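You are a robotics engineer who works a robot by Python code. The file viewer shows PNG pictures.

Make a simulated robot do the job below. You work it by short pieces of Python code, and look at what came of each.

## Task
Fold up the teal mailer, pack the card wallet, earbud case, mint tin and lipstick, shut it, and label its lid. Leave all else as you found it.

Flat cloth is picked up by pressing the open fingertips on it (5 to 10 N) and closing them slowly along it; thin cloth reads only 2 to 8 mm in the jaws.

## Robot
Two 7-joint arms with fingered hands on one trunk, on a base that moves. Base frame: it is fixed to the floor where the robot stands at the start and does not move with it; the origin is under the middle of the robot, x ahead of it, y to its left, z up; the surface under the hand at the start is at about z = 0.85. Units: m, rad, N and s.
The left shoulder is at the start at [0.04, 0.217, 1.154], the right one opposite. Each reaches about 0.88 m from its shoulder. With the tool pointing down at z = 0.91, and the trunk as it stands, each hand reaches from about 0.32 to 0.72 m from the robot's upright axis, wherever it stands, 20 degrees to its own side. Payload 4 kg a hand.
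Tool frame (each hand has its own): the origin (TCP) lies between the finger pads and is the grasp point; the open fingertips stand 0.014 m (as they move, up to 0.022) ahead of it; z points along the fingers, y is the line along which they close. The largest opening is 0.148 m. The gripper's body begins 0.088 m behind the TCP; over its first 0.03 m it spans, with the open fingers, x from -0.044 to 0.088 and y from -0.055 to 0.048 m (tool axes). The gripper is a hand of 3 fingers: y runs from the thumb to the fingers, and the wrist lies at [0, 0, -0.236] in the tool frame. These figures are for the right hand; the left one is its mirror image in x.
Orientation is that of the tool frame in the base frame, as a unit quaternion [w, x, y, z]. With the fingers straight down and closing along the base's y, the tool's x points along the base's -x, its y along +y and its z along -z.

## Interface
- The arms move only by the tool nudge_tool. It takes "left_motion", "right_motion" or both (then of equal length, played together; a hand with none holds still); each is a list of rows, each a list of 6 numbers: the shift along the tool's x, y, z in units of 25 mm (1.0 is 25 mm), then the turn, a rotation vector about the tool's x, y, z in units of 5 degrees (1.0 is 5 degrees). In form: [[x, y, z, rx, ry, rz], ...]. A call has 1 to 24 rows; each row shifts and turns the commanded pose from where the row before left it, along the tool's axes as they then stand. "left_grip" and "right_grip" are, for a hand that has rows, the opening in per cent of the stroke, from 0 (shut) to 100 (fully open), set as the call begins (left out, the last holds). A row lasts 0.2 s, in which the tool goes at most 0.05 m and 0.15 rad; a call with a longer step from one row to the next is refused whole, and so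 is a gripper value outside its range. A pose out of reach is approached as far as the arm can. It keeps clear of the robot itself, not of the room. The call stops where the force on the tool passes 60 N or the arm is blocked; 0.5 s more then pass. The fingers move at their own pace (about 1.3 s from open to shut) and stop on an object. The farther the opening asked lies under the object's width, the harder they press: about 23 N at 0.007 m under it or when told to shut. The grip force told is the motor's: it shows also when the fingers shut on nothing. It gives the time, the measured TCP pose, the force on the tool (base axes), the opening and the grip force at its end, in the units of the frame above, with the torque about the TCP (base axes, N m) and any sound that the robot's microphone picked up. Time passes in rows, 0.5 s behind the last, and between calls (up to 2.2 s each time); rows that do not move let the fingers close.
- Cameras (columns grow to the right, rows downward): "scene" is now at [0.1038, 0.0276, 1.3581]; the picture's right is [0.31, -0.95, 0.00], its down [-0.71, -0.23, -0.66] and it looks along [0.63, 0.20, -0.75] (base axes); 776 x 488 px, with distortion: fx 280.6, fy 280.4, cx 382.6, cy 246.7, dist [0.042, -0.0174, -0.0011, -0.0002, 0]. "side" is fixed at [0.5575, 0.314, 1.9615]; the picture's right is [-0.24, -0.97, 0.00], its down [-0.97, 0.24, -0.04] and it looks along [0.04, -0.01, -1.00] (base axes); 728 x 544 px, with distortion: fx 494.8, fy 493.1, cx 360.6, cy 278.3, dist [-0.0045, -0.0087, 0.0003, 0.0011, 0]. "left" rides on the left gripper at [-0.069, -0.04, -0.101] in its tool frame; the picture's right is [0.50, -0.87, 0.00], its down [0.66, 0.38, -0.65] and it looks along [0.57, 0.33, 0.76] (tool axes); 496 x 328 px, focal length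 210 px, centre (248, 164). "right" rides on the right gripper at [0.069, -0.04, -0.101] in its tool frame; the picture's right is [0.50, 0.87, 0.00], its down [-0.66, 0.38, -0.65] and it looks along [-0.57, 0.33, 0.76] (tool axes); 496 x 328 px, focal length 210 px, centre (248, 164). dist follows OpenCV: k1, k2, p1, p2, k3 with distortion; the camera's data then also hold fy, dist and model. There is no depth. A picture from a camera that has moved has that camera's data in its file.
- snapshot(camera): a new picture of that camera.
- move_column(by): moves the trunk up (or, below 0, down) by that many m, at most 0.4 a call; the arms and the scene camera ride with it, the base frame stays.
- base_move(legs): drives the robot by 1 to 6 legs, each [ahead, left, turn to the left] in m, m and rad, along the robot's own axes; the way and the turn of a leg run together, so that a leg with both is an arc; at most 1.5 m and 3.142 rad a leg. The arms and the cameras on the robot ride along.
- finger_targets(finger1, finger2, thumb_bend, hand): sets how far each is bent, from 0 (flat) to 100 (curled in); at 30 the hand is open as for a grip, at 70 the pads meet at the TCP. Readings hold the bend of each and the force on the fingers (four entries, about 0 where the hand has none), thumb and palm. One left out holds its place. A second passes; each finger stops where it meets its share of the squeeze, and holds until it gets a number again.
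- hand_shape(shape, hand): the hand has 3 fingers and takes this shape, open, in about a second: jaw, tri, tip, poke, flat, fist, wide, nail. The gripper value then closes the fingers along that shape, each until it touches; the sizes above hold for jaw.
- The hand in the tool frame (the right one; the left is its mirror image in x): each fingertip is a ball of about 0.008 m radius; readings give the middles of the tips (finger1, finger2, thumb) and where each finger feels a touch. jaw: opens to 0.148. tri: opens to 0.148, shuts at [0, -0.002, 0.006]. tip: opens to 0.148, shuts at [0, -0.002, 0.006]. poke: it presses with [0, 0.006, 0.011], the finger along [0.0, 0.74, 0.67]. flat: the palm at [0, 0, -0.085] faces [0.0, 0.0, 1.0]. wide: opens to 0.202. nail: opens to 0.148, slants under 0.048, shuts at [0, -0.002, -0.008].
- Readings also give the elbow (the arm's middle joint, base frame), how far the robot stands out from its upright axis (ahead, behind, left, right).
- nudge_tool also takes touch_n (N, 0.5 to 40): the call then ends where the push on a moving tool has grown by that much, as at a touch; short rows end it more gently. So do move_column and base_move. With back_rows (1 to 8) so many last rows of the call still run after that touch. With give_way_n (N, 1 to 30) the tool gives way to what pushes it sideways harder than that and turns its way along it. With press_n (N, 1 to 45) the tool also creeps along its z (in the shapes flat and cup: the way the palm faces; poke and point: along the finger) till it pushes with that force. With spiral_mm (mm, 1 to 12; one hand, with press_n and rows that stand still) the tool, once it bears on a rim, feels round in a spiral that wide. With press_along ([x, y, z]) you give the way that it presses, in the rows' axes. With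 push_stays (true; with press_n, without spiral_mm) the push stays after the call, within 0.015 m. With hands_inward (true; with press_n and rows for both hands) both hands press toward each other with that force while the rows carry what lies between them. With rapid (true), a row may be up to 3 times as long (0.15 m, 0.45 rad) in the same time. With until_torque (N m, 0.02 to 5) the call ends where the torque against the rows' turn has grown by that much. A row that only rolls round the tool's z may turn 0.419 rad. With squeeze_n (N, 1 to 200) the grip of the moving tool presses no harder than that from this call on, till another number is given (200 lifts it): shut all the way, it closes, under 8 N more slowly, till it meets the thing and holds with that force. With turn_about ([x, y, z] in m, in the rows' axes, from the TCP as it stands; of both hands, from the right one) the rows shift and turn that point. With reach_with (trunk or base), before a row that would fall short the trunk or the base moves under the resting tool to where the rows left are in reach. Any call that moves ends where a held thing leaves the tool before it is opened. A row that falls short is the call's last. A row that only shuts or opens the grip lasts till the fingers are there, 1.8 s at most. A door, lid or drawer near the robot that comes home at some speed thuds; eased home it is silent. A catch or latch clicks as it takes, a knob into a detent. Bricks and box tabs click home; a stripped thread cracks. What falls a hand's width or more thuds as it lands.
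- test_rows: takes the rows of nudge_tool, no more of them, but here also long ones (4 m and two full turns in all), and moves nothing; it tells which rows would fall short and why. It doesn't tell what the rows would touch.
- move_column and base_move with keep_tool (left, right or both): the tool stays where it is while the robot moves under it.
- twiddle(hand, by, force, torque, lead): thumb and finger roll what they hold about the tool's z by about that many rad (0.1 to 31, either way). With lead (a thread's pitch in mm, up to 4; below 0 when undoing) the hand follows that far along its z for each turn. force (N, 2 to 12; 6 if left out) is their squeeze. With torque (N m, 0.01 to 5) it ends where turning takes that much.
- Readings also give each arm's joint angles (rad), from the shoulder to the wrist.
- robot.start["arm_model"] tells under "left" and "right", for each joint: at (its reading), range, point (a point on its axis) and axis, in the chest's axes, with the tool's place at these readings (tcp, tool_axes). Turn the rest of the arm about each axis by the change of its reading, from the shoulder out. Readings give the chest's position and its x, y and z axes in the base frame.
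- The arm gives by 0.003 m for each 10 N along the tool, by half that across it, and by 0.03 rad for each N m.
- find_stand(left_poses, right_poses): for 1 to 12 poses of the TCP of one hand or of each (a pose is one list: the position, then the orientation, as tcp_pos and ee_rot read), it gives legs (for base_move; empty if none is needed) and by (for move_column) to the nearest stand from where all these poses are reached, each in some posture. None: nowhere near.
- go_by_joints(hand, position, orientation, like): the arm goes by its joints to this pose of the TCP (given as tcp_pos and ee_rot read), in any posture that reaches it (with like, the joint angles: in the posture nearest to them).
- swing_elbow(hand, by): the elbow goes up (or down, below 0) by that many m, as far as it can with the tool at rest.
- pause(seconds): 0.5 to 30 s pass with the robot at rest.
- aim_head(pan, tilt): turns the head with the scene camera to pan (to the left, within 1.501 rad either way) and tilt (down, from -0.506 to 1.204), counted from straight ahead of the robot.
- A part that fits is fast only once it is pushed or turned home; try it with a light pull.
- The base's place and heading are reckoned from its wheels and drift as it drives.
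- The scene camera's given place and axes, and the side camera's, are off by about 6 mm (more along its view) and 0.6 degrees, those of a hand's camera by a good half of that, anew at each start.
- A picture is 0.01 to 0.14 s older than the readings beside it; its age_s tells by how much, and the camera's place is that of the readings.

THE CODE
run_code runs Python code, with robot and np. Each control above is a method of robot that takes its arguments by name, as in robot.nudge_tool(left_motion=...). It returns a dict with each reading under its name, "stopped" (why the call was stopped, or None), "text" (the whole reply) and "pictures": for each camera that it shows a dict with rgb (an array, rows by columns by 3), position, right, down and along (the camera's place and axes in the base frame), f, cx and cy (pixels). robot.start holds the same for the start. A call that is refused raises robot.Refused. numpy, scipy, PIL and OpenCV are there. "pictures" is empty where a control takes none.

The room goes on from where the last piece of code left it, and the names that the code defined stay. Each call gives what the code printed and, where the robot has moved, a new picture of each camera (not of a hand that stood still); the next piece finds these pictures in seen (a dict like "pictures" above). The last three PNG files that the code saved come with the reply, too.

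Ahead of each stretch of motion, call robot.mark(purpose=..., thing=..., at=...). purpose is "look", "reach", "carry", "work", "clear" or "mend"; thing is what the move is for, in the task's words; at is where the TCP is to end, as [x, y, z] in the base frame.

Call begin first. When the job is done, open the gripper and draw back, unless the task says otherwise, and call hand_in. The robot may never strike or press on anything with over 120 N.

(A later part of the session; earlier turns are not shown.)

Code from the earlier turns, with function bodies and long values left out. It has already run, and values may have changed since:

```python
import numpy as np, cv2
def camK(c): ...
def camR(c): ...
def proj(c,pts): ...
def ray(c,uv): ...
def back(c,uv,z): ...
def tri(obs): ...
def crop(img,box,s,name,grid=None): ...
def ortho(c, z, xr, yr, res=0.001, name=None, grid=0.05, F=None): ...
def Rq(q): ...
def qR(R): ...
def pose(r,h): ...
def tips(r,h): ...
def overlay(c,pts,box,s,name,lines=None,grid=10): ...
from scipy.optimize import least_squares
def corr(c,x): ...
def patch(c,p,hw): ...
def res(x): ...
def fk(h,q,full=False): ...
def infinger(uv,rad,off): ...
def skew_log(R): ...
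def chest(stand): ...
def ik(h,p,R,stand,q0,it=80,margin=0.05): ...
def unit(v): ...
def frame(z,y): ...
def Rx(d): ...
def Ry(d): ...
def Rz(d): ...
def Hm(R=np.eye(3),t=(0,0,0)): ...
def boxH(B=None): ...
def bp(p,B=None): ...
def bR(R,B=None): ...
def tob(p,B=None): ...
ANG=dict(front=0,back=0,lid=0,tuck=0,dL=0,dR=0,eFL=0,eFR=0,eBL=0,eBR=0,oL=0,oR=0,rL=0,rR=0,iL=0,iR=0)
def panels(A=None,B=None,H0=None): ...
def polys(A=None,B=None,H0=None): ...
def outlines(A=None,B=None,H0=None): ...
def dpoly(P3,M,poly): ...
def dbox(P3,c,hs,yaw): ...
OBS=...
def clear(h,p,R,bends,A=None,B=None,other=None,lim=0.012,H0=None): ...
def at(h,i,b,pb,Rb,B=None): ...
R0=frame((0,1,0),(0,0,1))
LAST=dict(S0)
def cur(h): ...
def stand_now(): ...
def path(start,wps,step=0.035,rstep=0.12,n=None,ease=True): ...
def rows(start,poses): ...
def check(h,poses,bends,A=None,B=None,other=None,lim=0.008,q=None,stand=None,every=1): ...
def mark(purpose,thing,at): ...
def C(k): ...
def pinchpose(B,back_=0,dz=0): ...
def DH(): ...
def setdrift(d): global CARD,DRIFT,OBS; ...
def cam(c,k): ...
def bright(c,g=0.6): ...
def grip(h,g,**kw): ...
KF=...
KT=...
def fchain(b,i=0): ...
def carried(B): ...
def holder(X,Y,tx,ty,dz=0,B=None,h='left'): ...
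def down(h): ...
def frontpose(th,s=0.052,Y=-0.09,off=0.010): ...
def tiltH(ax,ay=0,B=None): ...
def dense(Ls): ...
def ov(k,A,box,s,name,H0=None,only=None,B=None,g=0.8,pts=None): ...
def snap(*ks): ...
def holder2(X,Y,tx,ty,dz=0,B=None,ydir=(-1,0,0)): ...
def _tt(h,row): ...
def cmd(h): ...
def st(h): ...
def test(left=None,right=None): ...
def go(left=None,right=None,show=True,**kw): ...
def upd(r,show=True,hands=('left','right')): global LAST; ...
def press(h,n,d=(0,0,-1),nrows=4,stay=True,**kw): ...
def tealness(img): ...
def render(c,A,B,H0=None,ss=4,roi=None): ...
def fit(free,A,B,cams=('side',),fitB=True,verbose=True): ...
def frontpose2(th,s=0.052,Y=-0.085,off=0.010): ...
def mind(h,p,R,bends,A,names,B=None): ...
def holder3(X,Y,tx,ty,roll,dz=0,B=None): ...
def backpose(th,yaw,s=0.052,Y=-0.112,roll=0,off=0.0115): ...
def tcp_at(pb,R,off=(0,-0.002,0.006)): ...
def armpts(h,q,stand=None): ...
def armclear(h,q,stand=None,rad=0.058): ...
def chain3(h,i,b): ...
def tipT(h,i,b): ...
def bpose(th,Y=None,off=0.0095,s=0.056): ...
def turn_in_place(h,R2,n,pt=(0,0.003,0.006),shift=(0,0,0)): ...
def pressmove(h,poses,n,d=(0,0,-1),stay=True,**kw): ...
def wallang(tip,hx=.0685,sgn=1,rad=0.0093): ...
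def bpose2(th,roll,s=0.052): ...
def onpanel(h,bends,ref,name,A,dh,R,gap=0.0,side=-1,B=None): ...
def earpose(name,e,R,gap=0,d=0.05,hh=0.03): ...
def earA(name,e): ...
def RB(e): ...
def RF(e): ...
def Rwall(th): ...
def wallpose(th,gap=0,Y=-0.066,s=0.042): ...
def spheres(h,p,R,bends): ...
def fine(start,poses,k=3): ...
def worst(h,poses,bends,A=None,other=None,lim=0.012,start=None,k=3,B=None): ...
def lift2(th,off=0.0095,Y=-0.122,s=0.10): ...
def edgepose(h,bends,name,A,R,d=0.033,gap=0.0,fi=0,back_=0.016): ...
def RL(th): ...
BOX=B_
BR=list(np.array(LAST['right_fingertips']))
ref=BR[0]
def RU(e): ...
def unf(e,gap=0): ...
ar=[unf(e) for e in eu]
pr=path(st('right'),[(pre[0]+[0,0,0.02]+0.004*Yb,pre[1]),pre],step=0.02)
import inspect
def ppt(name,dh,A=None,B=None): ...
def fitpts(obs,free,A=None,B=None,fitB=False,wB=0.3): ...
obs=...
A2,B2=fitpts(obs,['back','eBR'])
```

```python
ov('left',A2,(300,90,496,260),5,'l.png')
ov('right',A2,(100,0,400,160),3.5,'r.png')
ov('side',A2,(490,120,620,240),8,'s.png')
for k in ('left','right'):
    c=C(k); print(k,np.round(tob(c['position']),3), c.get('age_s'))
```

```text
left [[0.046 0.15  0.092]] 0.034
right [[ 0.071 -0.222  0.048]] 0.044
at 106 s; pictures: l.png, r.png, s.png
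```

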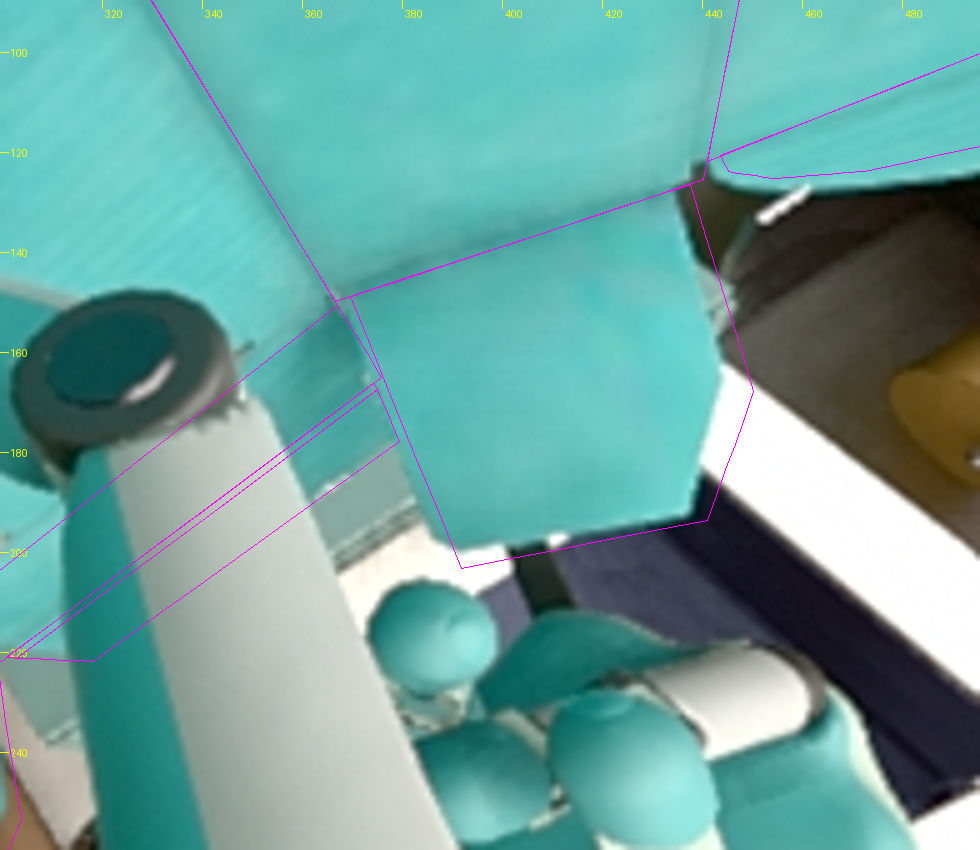

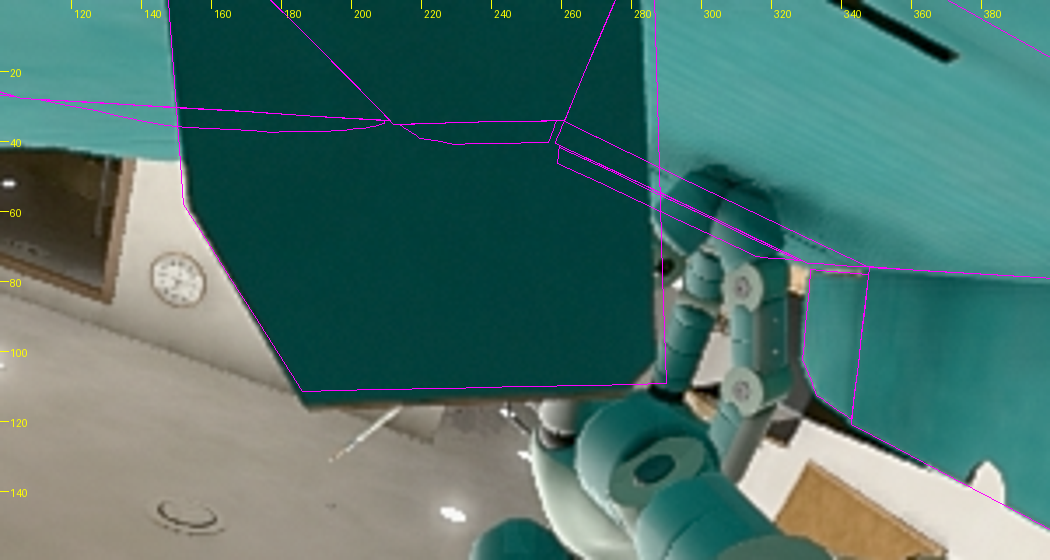

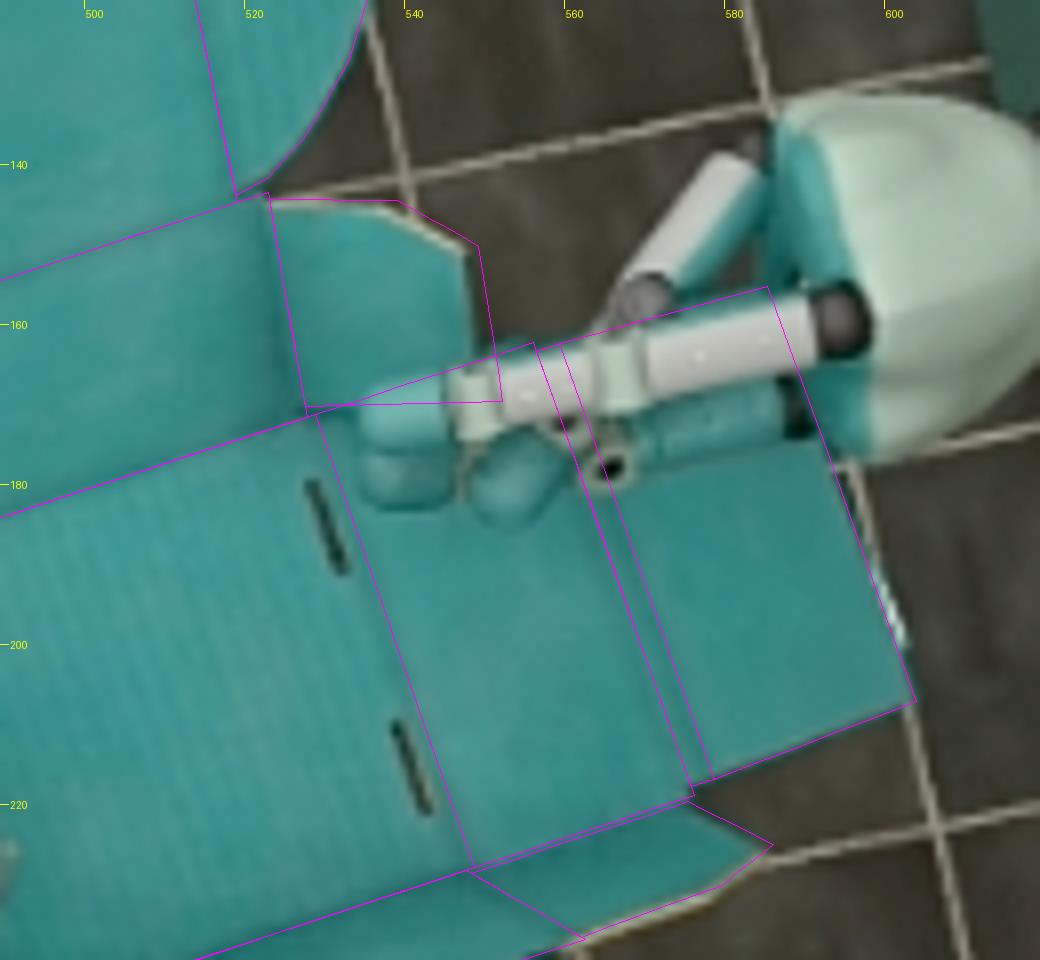

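```python
ANG.update(back=23.,eBR=64.,lid=-2.)
def RU(e): return bR(Rz(-8)@Rx(-np.interp(e,[-15,64],[34,42]))@R0@Rz(-90))
def unf(e,gap=0): return onpanel('right',BR,ref,'eBR',dict(eBR=e),(np.interp(e,[20,64],[0.048,0.054]),0.028),RU(e),gap,side=1)
oth=('left',*cur('left'),[70,70,70])
print(tob(cur('right')[0]),[np.round(tob(t),3) for t in tips(LAST,'right')])
for e in (64,50,35,20,5,-10,-20):
    p,R=unf(e); print(e,np.round(tob(p),3),clear('right',p,R,BR,dict(eBR=e),other=oth,lim=0.015))
p0,R0_=unf(64,0.008)
w1=(p0+np.array([0,-0.002,0.016]),R0_)
pr=path(st('right'),[w1,(p0,R0_)],step=0.02,rstep=0.12,ease=False)
print(len(pr),worst('right',pr,BR,other=oth))
```

```text
[[ 0.052  -0.104   0.0878]] [array([[ 0.039, -0.091,  0.073]]), array([[ 0.048, -0.084,  0.1  ]]), array([[ 0.016, -0.111,  0.094]])]
64 [[ 0.084 -0.117  0.083]] {'f0-eBR': 0, 't0-eBR': 8}
50 [[ 0.087 -0.132  0.077]] {'f0-eBR': 0, 't0-eBR': 5}
35 [[ 0.092 -0.144  0.066]] {'f0-eBR': 0, 't0-eBR': 1}
20 [[ 0.096 -0.152  0.055]] {'t0-eBR': 0, 'f0-eBR': 1}
5 [[ 0.101 -0.157  0.044]] {'t0-eBR': 0, 'f0-eBR': 3}
-10 [[ 0.106 -0.16   0.032]] {'t0-eBR': 0, 'f0-eBR': 4}
-20 [[ 0.109 -0.159  0.024]] {'t0-eBR': 0, 'f0-eBR': 5, 't1-eBR': 13}
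5 {'f0-eBR': (8, 4)}
at 106 s; pictures: none, as the robot has not moved
```

```python
ar=[unf(e) for e in (58,46,34,22,10,-2,-12,-18)]
P=pr+ar
print(test(right=P))
mark('mend','teal mailer: right back ear',P[-1][0])
r=go(right=P)
snap('left')
ov('left',dict(eBR=-18),(300,60,496,260),4.5,'l.png')
ov('right',dict(eBR=-18),(0,0,496,328),2,'r.png')
```

```text
True
t 109.9 stopped: None
  ( left [0.676, 0.0172, 0.8657] F [-0.6, 5.0, 23.4] )
  right p [0.7923, -0.1902, 0.8754] F [0.1, -0.5, 1.4] T [0.01, 0.0, -0.03] gap 0.0 bend [61.0, 60.0, 76.0] ff [0.2, 0.0, 0.0, 0.1, 0.1, 0.0] q [ 1.14  0.67 -0.94  1.17 -1.64  1.28  0.29]
   right miss mm [-1.1 -0.9 -1.2] deg [-0.2  0.1  0. ] elbow [0.5531, -0.5419, 0.975]
at 110 s; pictures: scene, right, side, l.png, r.png
```

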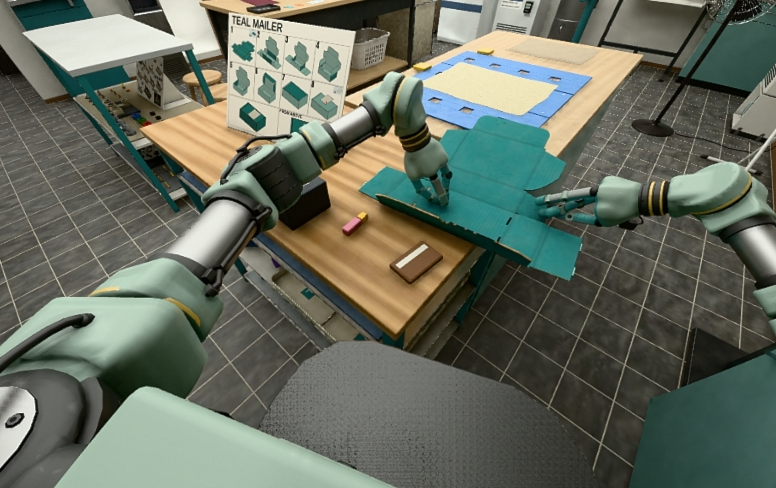

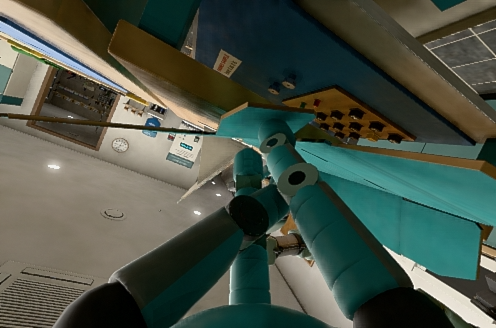

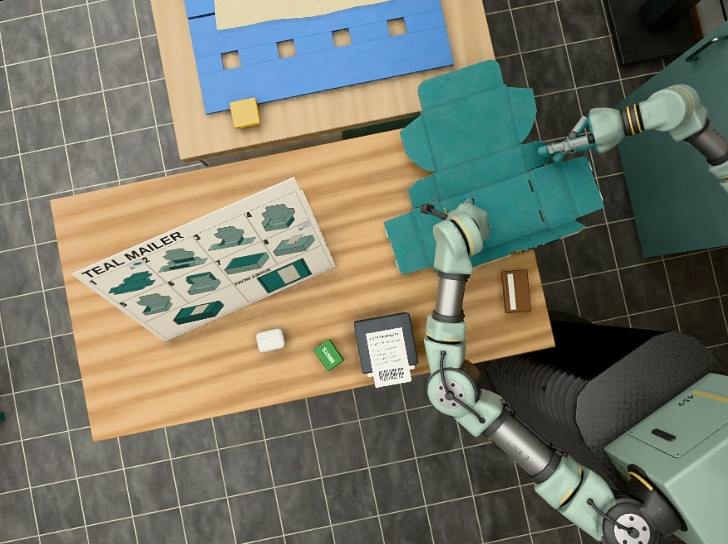

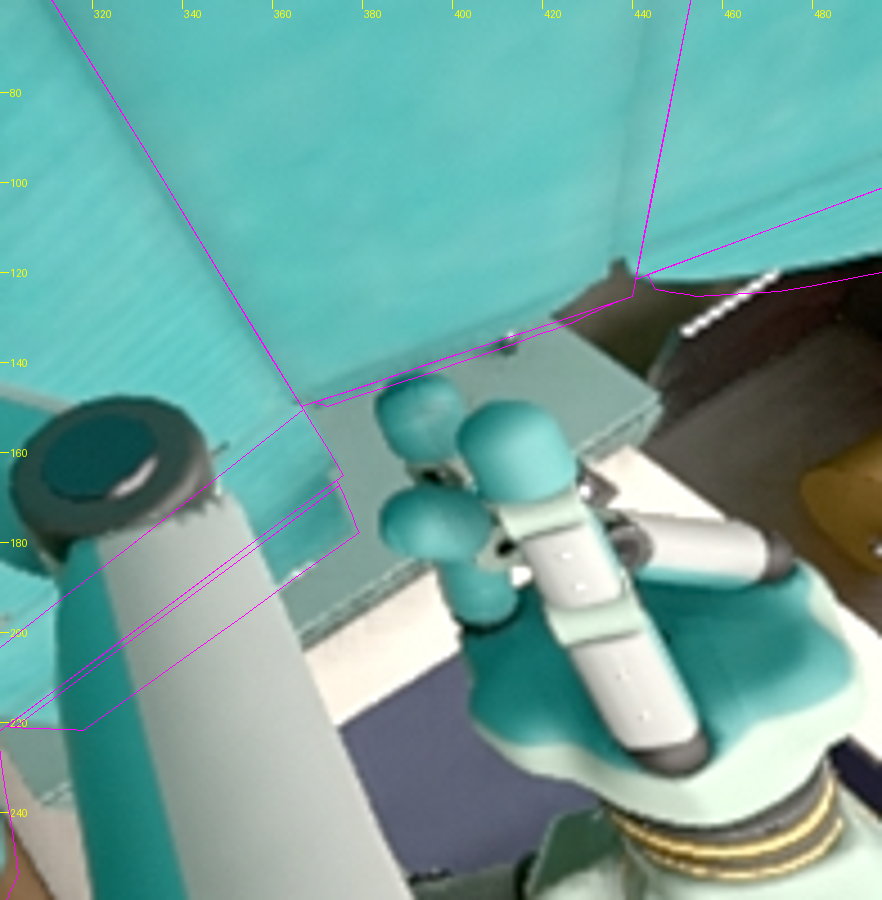

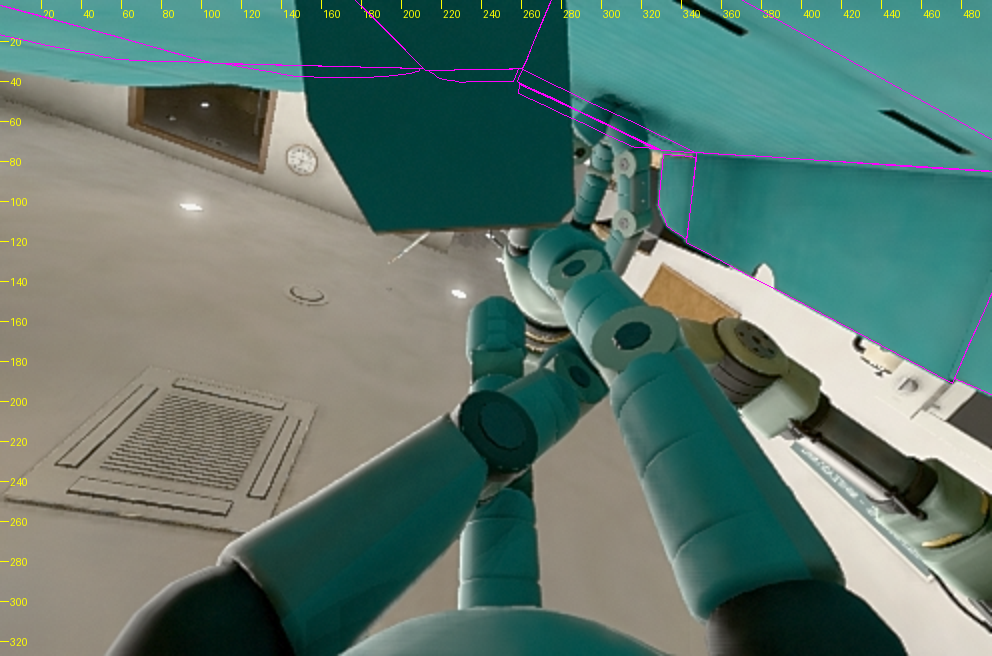

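```python
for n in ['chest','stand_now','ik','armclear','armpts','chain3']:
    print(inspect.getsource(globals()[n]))
print({k:v for k,v in LAST.items() if k!='text' and not k.startswith(('left_','right_'))})
print(LAST['left_elbow'],LAST['left_joint angles'],armclear('left',np.array(LAST['left_joint angles'])))
print(LAST['text'])
print(OBS)
```

```text
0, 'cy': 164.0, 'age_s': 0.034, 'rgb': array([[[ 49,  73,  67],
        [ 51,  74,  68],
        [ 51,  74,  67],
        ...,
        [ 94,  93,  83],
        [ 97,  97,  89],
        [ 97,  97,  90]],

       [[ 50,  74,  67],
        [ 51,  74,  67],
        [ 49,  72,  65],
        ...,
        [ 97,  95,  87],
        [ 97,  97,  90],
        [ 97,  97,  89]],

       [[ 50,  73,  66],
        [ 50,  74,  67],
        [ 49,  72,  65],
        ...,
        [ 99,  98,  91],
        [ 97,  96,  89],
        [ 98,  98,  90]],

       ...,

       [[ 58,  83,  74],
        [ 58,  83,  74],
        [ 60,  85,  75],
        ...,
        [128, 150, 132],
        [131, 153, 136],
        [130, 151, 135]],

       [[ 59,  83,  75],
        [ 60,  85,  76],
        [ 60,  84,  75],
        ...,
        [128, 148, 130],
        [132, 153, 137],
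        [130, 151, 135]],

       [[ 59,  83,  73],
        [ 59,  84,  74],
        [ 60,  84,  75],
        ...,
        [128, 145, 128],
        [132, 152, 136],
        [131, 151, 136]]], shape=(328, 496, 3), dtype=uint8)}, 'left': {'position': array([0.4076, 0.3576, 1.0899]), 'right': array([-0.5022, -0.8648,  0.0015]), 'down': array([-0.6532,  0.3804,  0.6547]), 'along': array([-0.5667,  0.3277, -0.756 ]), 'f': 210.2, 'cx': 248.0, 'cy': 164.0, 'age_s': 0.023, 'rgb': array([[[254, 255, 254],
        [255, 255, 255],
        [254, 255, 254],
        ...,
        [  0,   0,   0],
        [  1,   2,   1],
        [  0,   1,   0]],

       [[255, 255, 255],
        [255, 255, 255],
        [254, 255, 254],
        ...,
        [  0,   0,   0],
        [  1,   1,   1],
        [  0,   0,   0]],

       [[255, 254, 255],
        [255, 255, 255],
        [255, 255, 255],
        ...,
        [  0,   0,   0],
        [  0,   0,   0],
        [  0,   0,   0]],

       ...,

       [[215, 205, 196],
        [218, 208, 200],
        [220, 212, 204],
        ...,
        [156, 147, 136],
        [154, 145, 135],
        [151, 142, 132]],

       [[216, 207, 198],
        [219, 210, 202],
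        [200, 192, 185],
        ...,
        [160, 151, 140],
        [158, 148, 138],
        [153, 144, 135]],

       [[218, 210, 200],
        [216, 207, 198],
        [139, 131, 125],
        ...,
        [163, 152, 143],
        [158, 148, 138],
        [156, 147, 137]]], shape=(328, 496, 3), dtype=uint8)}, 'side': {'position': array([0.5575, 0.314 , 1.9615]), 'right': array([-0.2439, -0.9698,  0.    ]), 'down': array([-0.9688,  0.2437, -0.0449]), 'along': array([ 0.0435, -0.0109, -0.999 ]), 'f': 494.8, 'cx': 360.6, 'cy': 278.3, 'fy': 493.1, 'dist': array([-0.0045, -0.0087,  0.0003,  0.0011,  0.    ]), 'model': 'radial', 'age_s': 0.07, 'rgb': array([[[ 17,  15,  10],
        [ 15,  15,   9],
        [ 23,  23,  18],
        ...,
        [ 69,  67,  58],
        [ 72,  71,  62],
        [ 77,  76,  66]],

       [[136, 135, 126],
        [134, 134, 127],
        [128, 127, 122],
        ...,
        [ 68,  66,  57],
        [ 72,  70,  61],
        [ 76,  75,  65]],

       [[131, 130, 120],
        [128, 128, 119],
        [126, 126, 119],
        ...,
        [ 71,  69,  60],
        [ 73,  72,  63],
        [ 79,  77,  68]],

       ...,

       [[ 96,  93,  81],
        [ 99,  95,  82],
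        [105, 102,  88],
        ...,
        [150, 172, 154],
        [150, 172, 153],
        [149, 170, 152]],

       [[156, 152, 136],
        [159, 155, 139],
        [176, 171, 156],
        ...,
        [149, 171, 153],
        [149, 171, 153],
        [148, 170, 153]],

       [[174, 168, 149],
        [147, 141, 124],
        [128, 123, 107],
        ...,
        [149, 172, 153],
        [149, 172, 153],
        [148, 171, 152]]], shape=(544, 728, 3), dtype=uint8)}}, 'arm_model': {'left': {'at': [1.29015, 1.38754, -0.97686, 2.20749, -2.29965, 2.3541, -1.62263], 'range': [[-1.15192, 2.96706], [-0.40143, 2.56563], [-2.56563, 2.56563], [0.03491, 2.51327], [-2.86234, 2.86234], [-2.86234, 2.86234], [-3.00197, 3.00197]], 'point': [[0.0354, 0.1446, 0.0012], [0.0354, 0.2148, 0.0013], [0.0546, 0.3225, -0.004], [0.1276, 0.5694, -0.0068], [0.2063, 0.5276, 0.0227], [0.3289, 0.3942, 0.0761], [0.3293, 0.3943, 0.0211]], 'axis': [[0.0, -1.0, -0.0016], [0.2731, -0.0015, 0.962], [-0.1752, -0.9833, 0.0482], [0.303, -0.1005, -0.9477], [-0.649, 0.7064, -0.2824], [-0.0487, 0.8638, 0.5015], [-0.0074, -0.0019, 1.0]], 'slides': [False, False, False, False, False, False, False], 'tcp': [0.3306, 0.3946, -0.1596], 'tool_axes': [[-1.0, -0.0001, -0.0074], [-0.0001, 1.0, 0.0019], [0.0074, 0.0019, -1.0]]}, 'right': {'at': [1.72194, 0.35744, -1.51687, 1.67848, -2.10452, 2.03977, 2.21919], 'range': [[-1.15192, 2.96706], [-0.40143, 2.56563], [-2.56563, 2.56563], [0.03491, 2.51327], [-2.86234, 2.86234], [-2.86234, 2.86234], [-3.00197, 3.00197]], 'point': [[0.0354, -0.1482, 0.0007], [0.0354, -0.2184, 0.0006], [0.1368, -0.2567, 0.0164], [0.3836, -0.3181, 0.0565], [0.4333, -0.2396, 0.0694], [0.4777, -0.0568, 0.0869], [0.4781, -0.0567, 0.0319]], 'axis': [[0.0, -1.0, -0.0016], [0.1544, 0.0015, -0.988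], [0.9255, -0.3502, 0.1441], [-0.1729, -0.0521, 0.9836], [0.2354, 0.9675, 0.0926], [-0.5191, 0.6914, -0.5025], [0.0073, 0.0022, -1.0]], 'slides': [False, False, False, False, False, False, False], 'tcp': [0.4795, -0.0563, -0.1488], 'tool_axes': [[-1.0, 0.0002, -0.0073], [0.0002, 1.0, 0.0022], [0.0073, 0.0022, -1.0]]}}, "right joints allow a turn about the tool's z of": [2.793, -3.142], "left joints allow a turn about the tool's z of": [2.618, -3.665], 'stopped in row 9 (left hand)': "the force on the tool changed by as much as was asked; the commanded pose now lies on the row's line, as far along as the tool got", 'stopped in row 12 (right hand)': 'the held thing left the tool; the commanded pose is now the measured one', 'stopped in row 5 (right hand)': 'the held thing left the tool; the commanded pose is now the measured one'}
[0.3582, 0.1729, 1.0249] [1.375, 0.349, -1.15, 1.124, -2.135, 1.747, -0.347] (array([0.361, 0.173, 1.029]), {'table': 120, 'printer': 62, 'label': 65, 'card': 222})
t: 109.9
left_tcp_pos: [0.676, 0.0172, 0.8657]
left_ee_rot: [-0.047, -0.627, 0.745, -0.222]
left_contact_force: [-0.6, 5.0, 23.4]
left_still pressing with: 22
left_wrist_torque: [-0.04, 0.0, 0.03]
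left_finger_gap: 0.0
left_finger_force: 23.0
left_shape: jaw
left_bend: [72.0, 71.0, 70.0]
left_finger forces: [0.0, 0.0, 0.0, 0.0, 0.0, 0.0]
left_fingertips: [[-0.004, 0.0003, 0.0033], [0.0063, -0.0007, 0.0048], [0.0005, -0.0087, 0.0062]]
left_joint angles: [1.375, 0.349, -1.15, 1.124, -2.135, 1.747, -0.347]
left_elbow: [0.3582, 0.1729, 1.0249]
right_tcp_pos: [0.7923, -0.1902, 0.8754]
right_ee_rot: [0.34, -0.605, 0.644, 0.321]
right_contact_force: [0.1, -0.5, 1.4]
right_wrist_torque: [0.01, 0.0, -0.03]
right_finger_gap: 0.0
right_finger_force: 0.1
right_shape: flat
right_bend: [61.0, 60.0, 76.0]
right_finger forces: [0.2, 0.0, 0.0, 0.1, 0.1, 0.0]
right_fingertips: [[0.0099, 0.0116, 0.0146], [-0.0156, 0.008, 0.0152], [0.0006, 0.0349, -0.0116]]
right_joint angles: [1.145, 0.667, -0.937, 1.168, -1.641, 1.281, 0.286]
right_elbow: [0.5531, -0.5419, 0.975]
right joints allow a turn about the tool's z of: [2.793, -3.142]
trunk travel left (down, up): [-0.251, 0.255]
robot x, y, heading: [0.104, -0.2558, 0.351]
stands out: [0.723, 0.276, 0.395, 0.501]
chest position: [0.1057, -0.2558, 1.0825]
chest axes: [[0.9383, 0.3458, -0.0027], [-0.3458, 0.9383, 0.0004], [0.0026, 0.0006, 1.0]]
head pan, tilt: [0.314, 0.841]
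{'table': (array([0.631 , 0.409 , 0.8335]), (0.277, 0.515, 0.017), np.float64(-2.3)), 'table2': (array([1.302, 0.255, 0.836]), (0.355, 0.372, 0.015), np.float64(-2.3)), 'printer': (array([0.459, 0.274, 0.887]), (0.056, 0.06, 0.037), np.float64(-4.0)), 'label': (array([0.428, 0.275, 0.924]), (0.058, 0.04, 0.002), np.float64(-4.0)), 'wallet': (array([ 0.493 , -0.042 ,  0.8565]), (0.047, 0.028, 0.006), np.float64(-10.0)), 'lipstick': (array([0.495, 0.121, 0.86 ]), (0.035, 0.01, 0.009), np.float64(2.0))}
at 110 s; pictures: none, as the robot has not moved
```

```python
print(stand_now())
snap('right')
ov('right',dict(eBR=-20,back=17),(0,40,496,260),2.4,'r.png')
```

```text
(0.104, -0.2558, 0.351, -0.0706)
at 110 s; pictures: r.png
```

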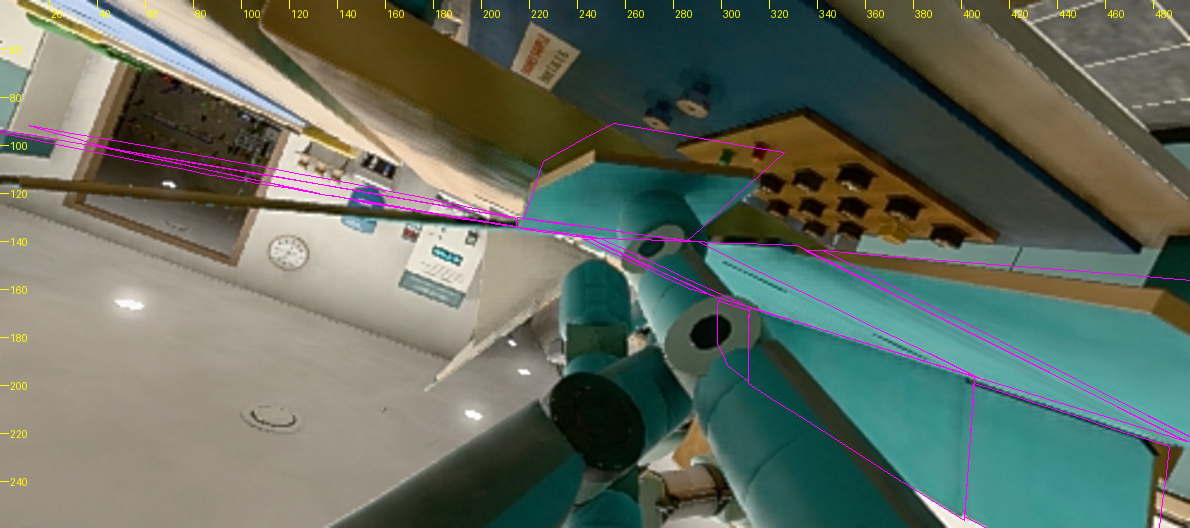

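```python
ANG.update(back=20.,eBR=-11.)
def reach(h,poses,stand,q=None):
    q=np.array(LAST[h+'_joint angles']) if q is None else q; o=[]
    for p,R in poses:
        q,e=ik(h,p,R,stand,q); o.append((round(e*1000),round(q[3],2)))
    return o,q
ths=[10,20,40,60,80,100,120,135,150]
P=[bpose(t) for t in ths]
hl=holder3(-0.018,0.02,34,13,0)
for stand in [stand_now(),(0.104,-0.2558,0.351,-0.13),(0.104,-0.2558,0.351,-0.17),(0.104,-0.2558,0.55,-0.0706),(0.104,-0.2558,0.5,-0.11),(0.135,-0.295,0.45,-0.0706)]:
    o,q=reach('right',P,stand); print(stand,o,np.round(q,2))
    for pz in (cur('left'),hl):
        o,q=reach('left',[pz],stand); print('    L',o,armclear('left',q,stand))
print([np.round(tob(p-0.236*R[:,2]),3) for p,R in P])
```

```text
(0.104, -0.2558, 0.351, -0.0706) [(24, np.float64(0.3)), (27, np.float64(0.3)), (30, np.float64(0.3)), (25, np.float64(0.3)), (11, np.float64(0.3)), (0, np.float64(0.62)), (0, np.float64(0.95)), (0, np.float64(1.14)), (0, np.float64(1.29))] [ 0.98  0.63 -0.9   1.29 -1.14  1.13 -0.9 ]
    L [(0, np.float64(1.12))] (array([0.36 , 0.174, 1.025]), {'table': 117, 'printer': 59, 'label': 61, 'card': 218})
    L [(0, np.float64(1.79))] (array([0.325, 0.203, 0.988]), {'table': 81, 'printer': 38, 'label': 25, 'card': 304})
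(0.104, -0.2558, 0.351, -0.13) [(7, np.float64(0.3)), (11, np.float64(0.3)), (16, np.float64(0.3)), (13, np.float64(0.3)), (1, np.float64(0.3)), (0, np.float64(0.77)), (0, np.float64(1.04)), (0, np.float64(1.21)), (0, np.float64(1.36))] [ 1.02  0.61 -0.77  1.36 -1.29  1.2  -0.72]
    L [(0, np.float64(1.11))] (array([0.365, 0.174, 1.003]), {'table': 95, 'printer': 39, 'label': 43, 'card': 218})
    L [(0, np.float64(1.79))] (array([0.335, 0.205, 0.969]), {'table': 61, 'printer': 20, 'label': 6, 'card': 293})
(0.104, -0.2558, 0.351, -0.17) [(0, np.float64(0.42)), (2, np.float64(0.3)), (8, np.float64(0.3)), (7, np.float64(0.3)), (0, np.float64(0.46)), (0, np.float64(0.82)), (0, np.float64(1.07)), (0, np.float64(1.23)), (0, np.float64(1.38))] [ 1.06  0.6  -0.72  1.38 -1.36  1.25 -0.62]
    L [(0, np.float64(1.07))] (array([0.368, 0.17 , 0.99 ]), {'table': 81, 'printer': 30, 'label': 36, 'card': 218})
    L [(0, np.float64(1.77))] (array([0.34 , 0.204, 0.957]), {'table': 48, 'printer': 11, 'label': -4, 'card': 287})
(0.104, -0.2558, 0.55, -0.0706) [(0, np.float64(0.37)), (1, np.float64(0.3)), (4, np.float64(0.3)), (0, np.float64(0.4)), (0, np.float64(0.73)), (0, np.float64(1.01)), (0, np.float64(1.23)), (0, np.float64(1.37)), (0, np.float64(1.5))] [ 0.69  0.82 -0.53  1.5  -1.27  1.13 -0.76]
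    L [(0, np.float64(0.75))] (array([0.349, 0.118, 1.047]), {'table': 139, 'printer': 105, 'label': 114, 'card': 218})
    L [(0, np.float64(1.59))] (array([0.299, 0.174, 0.99 ]), {'table': 89, 'printer': 64, 'label': 56, 'card': 324})
(0.104, -0.2558, 0.5, -0.11) [(0, np.float64(0.56)), (0, np.float64(0.49)), (0, np.float64(0.32)), (0, np.float64(0.48)), (0, np.float64(0.75)), (0, np.float64(1.01)), (0, np.float64(1.22)), (0, np.float64(1.37)), (0, np.float64(1.5))] [ 0.8   0.77 -0.56  1.5  -1.34  1.18 -0.67]
    L [(0, np.float64(0.85))] (array([0.353, 0.135, 1.026]), {'table': 117, 'printer': 80, 'label': 87, 'card': 218})
    L [(0, np.float64(1.65))] (array([0.312, 0.184, 0.977]), {'table': 73, 'printer': 46, 'label': 35, 'card': 314})
(0.135, -0.295, 0.45, -0.0706) [(0, np.float64(0.5)), (0, np.float64(0.43)), (0, np.float64(0.3)), (0, np.float64(0.51)), (0, np.float64(0.79)), (0, np.float64(1.04)), (0, np.float64(1.25)), (0, np.float64(1.39)), (0, np.float64(1.52))] [ 0.78  0.63 -0.63  1.52 -1.42  1.09 -0.64]
    L [(0, np.float64(1.1))] (array([0.355, 0.15 , 1.028]), {'table': 120, 'printer': 74, 'label': 78, 'card': 218})
    L [(0, np.float64(1.8))] (array([0.308, 0.183, 0.984]), {'table': 81, 'printer': 52, 'label': 42, 'card': 317})
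[array([[ 0.125, -0.333, -0.058]]), array([[ 0.134, -0.333, -0.047]]), array([[ 0.152, -0.333, -0.018]]), array([[ 0.156, -0.326,  0.018]]), array([[ 0.146, -0.32 ,  0.053]]), array([[ 0.124, -0.319,  0.082]]), array([[ 0.096, -0.319,  0.095]]), array([[ 0.072, -0.319,  0.099]]), array([[ 0.046, -0.319,  0.097]])]
at 110 s; pictures: none, as the robot has not moved
```

```python
def legto(x,y,a):
    x0,y0,a0=LAST['robot x, y, heading']; da=a-a0
    d=Rz(-np.degrees(a0+da/2))[:2,:2]@np.array([x-x0,y-y0])/np.sinc(da/2/np.pi)
    return [float(d[0]),float(d[1]),float(da)]
stand=(0.165,-0.32,0.50,-0.0706)
print(reach('right',[bpose(t) for t in ths],stand)[0])
for pz in (cur('left'),hl):
    o,q=reach('left',[pz],stand); print('    L',o,armclear('left',q,stand))
leg=legto(*stand[:3]); print(leg)
mark('mend','teal mailer: back wall',cur('right')[0])
r=upd(robot.base_move(legs=[leg],keep_tool='both'))
print(r['robot x, y, heading'],r['chest position'])
snap('scene','side','left','right')
ov('scene',ANG,(340,80,660,320),3.5,'s.png')
ov('left',ANG,(0,0,496,328),2.2,'l.png')
ov('side',ANG,(370,40,640,300),4,'d.png')
```

```text
[(0, np.float64(0.88)), (0, np.float64(0.85)), (0, np.float64(0.83)), (0, np.float64(0.9)), (0, np.float64(1.06)), (0, np.float64(1.26)), (0, np.float64(1.44)), (0, np.float64(1.56)), (0, np.float64(1.67))]
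    L [(0, np.float64(1.15))] (array([0.354, 0.143, 1.027]), {'table': 118, 'printer': 77, 'label': 82, 'card': 218})
    L [(0, np.float64(1.85))] (array([0.302, 0.174, 0.982]), {'table': 80, 'printer': 58, 'label': 50, 'card': 322})
[0.029087444391012903, -0.08373222937952741, 0.14900000000000002]
t 113.4 stopped: None
  left p [0.6768, 0.0162, 0.8654] F [4.4, 2.7, 21.4] T [0.02, -0.11, 0.02] gap 0.0 bend [72.0, 71.0, 70.0] ff [0.0, 0.0, 0.0, 0.1, 0.0, 0.0] q [ 1.38  0.35 -1.18  1.16 -2.09  1.78 -0.46]
  right p [0.7925, -0.1904, 0.875] F [-0.1, -1.1, 0.4] T [0.02, -0.01, 0.0] gap 0.0 bend [62.0, 60.0, 77.0] ff [0.4, 0.0, 0.1, 0.0, 0.0, 0.1] q [ 0.99  0.86 -0.89  1.61 -1.78  1.07  0.74]
[0.1623, -0.3198, 0.502] [0.1664, -0.322, 1.082]
at 113 s; pictures: scene, side, s.png, l.png, d.png
```

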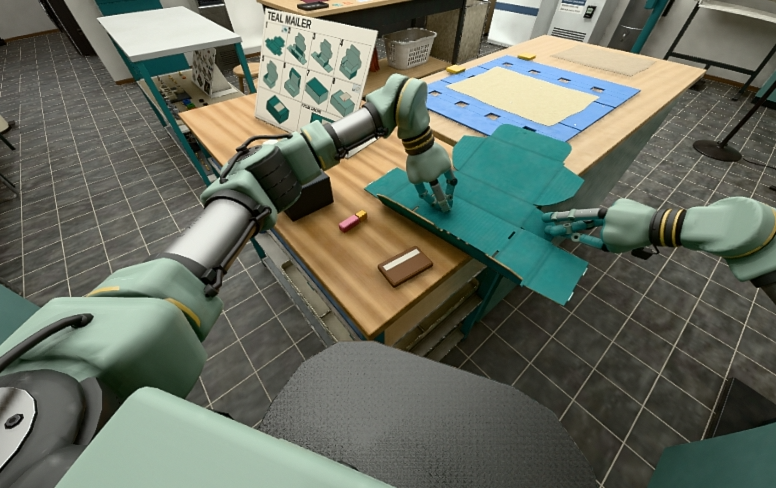

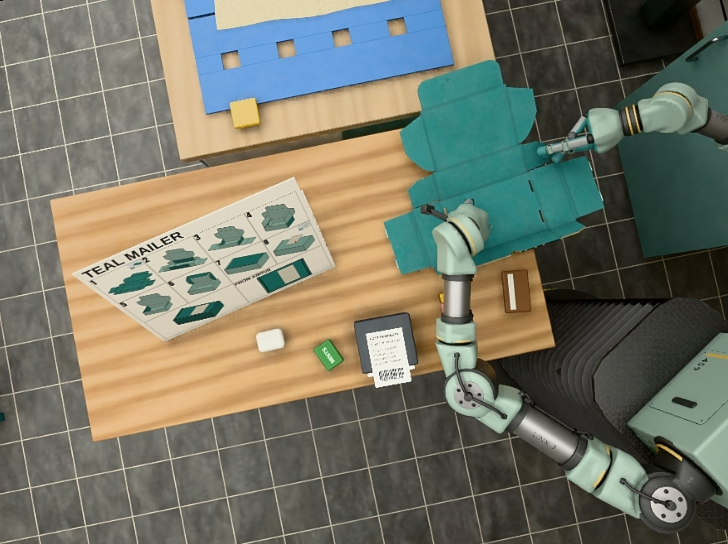

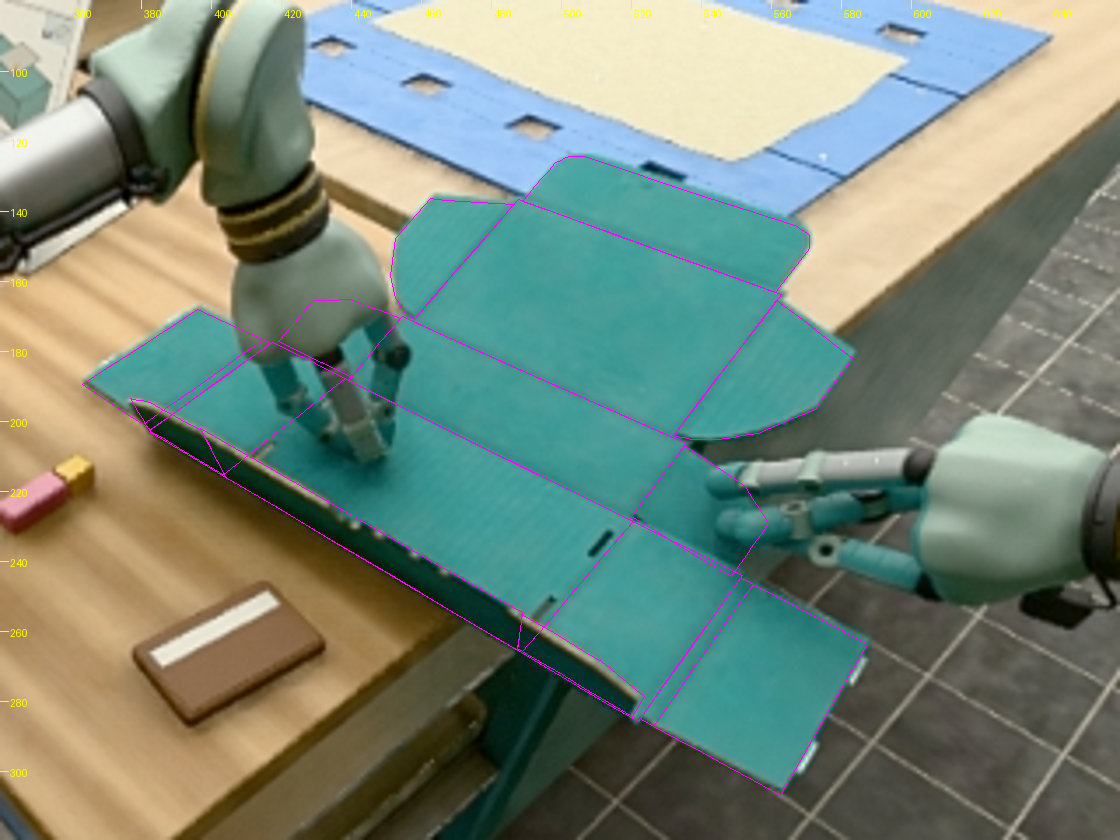

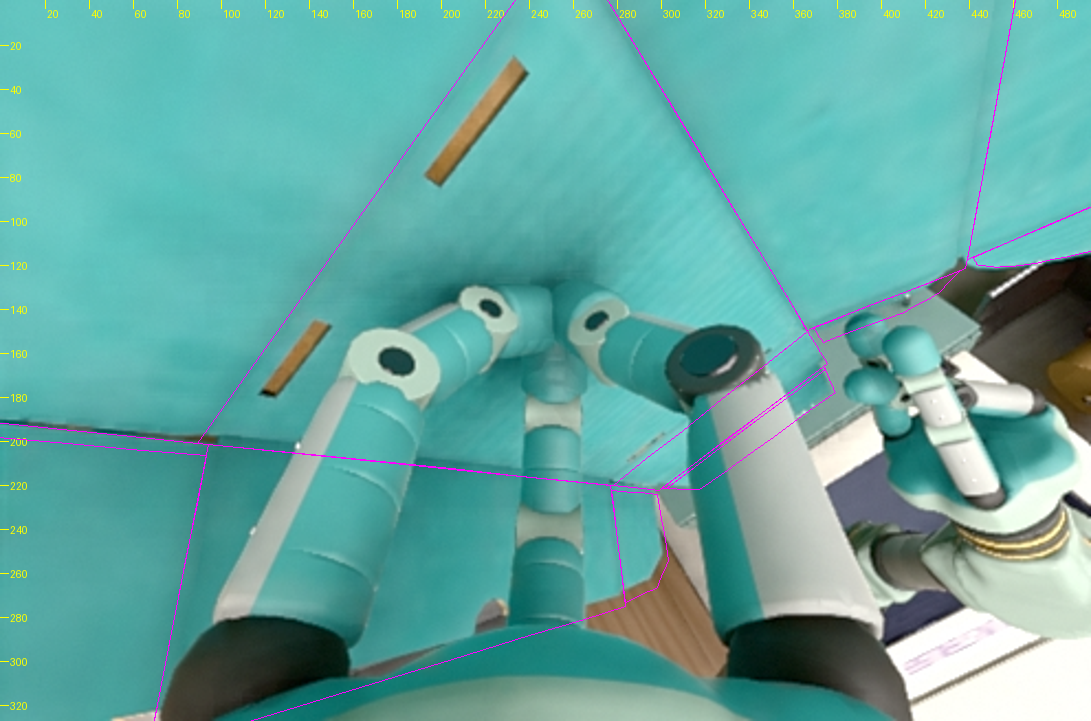

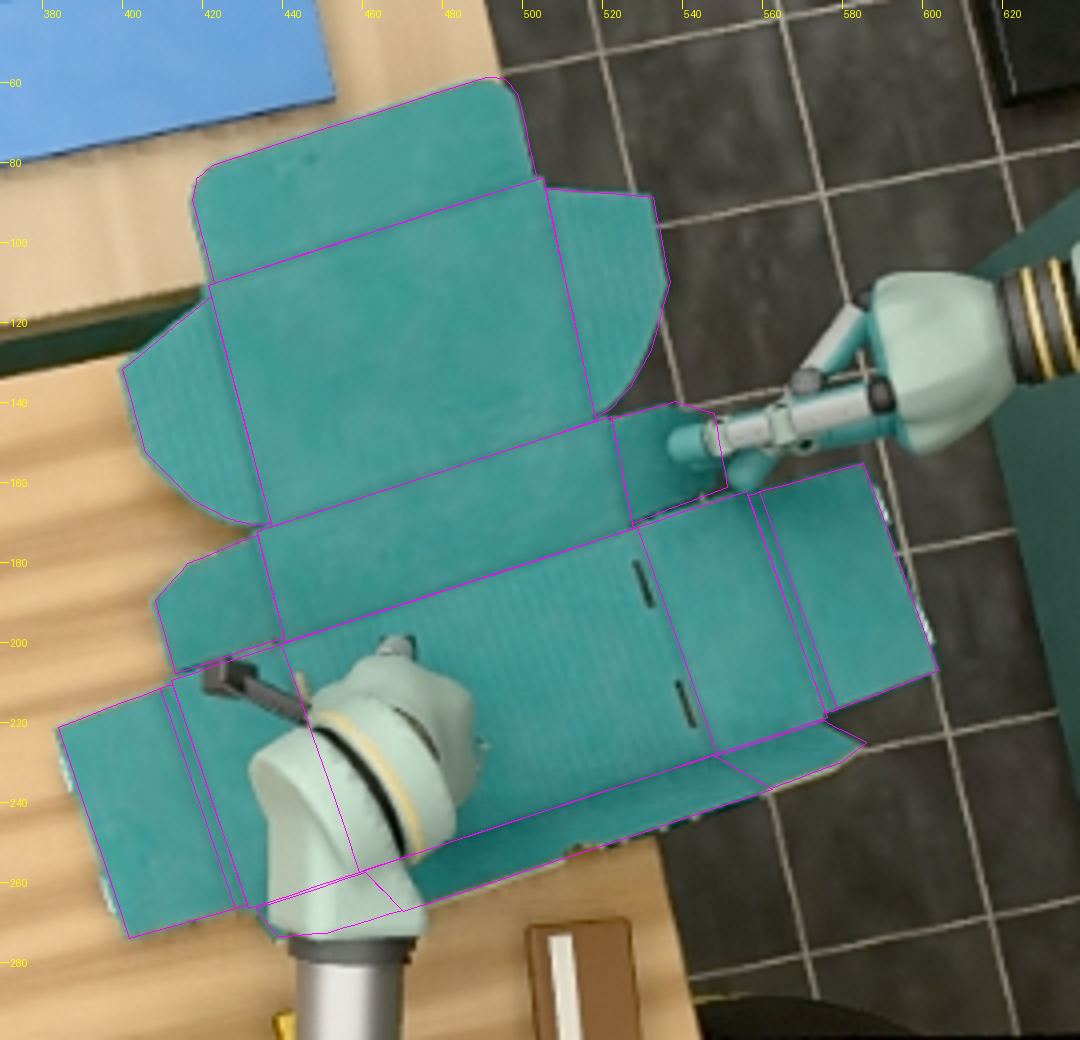

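```python
ANG.update(back=20.,eBR=-14.,lid=-1.)
def maxback(p,R):
    for th in range(120,152):
        if mind('left',p,R,[70]*3,dict(back=th,lid=0),['back','lid','tuck','dL','eBL'])<0.001: return th
    return 152
def minfront(p,R):
    for th in range(90,20,-1):
        if mind('left',p,R,[70]*3,dict(front=th),['front','eFL'])>0.0 and all(mind('left',p,R,[70]*3,dict(front=t),['front','eFL'])>0 for t in (th-3,th-8)): return th
    return 20
res_=[]
for X in (-0.018,-0.026):
  for tx in (30,36,42):
    for ty in (0,13,25):
        for roll in (-30,0,30,60):
            p,R=holder3(X,0.02,tx,ty,roll)
            q,e=ik('left',p,R,stand_now(),np.array(LAST['left_joint angles']))
            res_.append((maxback(p,R),minfront(p,R),X,tx,ty,roll,round(e,3),armclear('left',q)[1]['label'],np.round(q,2)))
for x in sorted(res_,key=lambda x:-(min(x[0],143)+0.25*x[1]))[:25]: print(x)
print([x for x in res_ if x[2:6]==(-0.018,36,13,0)])
```

```text
(135, 51, -0.026, 42, 25, 0, np.float64(0.0), 52, array([ 1.05,  0.57, -0.98,  1.91, -2.5 ,  1.41,  0.34]))
(133, 54, -0.026, 42, 13, 0, np.float64(0.0), 53, array([ 1.14,  0.55, -1.12,  1.98, -2.71,  1.53,  0.44]))
(131, 61, -0.026, 36, 25, 0, np.float64(0.0), 48, array([ 1.1 ,  0.54, -1.  ,  1.83, -2.4 ,  1.48,  0.25]))
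(132, 56, -0.026, 42, 0, 0, np.float64(0.0), 74, array([ 1.39,  0.52, -1.47,  2.02, -2.81,  1.54,  0.68]))
(134, 47, -0.018, 42, 0, -30, np.float64(0.0), 70, array([ 1.37,  0.5 , -1.44,  1.99, -2.81,  1.55,  1.17]))
(131, 59, -0.018, 42, 13, 0, np.float64(0.0), 52, array([ 1.14,  0.53, -1.13,  1.95, -2.71,  1.51,  0.43]))
(133, 50, -0.018, 42, 25, 0, np.float64(0.0), 51, array([ 1.05,  0.55, -0.98,  1.88, -2.49,  1.41,  0.33]))
(130, 62, -0.026, 36, 13, 0, np.float64(0.0), 52, array([ 1.2 ,  0.52, -1.14,  1.9 , -2.6 ,  1.58,  0.37]))
(130, 61, -0.018, 42, 0, 0, np.float64(0.0), 69, array([ 1.37,  0.51, -1.45,  1.99, -2.81,  1.55,  0.64]))
(134, 44, -0.018, 42, 13, -30, np.float64(0.0), 53, array([ 1.08,  0.5 , -1.02,  1.95, -2.76,  1.6 ,  0.86]))
(136, 36, -0.026, 42, 0, -30, np.float64(0.0), 73, array([ 1.39,  0.52, -1.47,  2.02, -2.81,  1.55,  1.2 ]))
(129, 62, -0.018, 36, 25, 0, np.float64(0.0), 47, array([ 1.11,  0.53, -1.  ,  1.79, -2.39,  1.47,  0.24]))
(130, 56, -0.018, 36, 0, -30, np.float64(0.0), 56, array([ 1.28,  0.44, -1.26,  1.91, -2.81,  1.75,  0.92]))
(127, 68, -0.018, 36, 13, 0, np.float64(0.0), 50, array([ 1.2 ,  0.51, -1.14,  1.87, -2.6 ,  1.57,  0.36]))
(134, 40, -0.018, 42, 25, -30, np.float64(0.0), 54, array([ 1.  ,  0.51, -0.89,  1.88, -2.55,  1.49,  0.78]))
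(136, 32, -0.026, 42, 13, -30, np.float64(0.0), 54, array([ 1.07,  0.51, -1.02,  1.98, -2.77,  1.61,  0.87]))
(125, 75, -0.018, 30, 25, 0, np.float64(0.0), 48, array([ 1.17,  0.5 , -1.03,  1.7 , -2.31,  1.54,  0.15]))
(128, 63, -0.026, 36, 0, 0, np.float64(0.0), 59, array([ 1.31,  0.47, -1.31,  1.94, -2.79,  1.72,  0.45]))
(132, 46, -0.026, 36, 0, -30, np.float64(0.0), 56, array([ 1.28,  0.46, -1.27,  1.94, -2.81,  1.76,  0.94]))
(126, 69, -0.018, 36, 0, 0, np.float64(0.0), 60, array([ 1.31,  0.45, -1.31,  1.91, -2.78,  1.71,  0.44]))
(126, 69, -0.026, 30, 13, 0, np.float64(0.0), 54, array([ 1.25,  0.49, -1.16,  1.81, -2.5 ,  1.64,  0.3 ]))
(126, 69, -0.026, 30, 25, 0, np.float64(0.0), 48, array([ 1.16,  0.52, -1.03,  1.74, -2.31,  1.55,  0.17]))
(136, 27, -0.026, 42, 25, -30, np.float64(0.0), 55, array([ 0.99,  0.53, -0.89,  1.91, -2.55,  1.5 ,  0.79]))
(129, 54, -0.018, 36, 13, -30, np.float64(0.0), 48, array([ 1.14,  0.48, -1.05,  1.87, -2.66,  1.66,  0.81]))
(129, 53, -0.018, 36, 25, -30, np.float64(0.0), 48, array([ 1.06,  0.5 , -0.92,  1.79, -2.45,  1.55,  0.71]))
[(127, 68, -0.018, 36, 13, 0, np.float64(0.0), 50, array([ 1.2 ,  0.51, -1.14,  1.87, -2.6 ,  1.57,  0.36]))]
at 113 s; pictures: none, as the robot has not moved
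```

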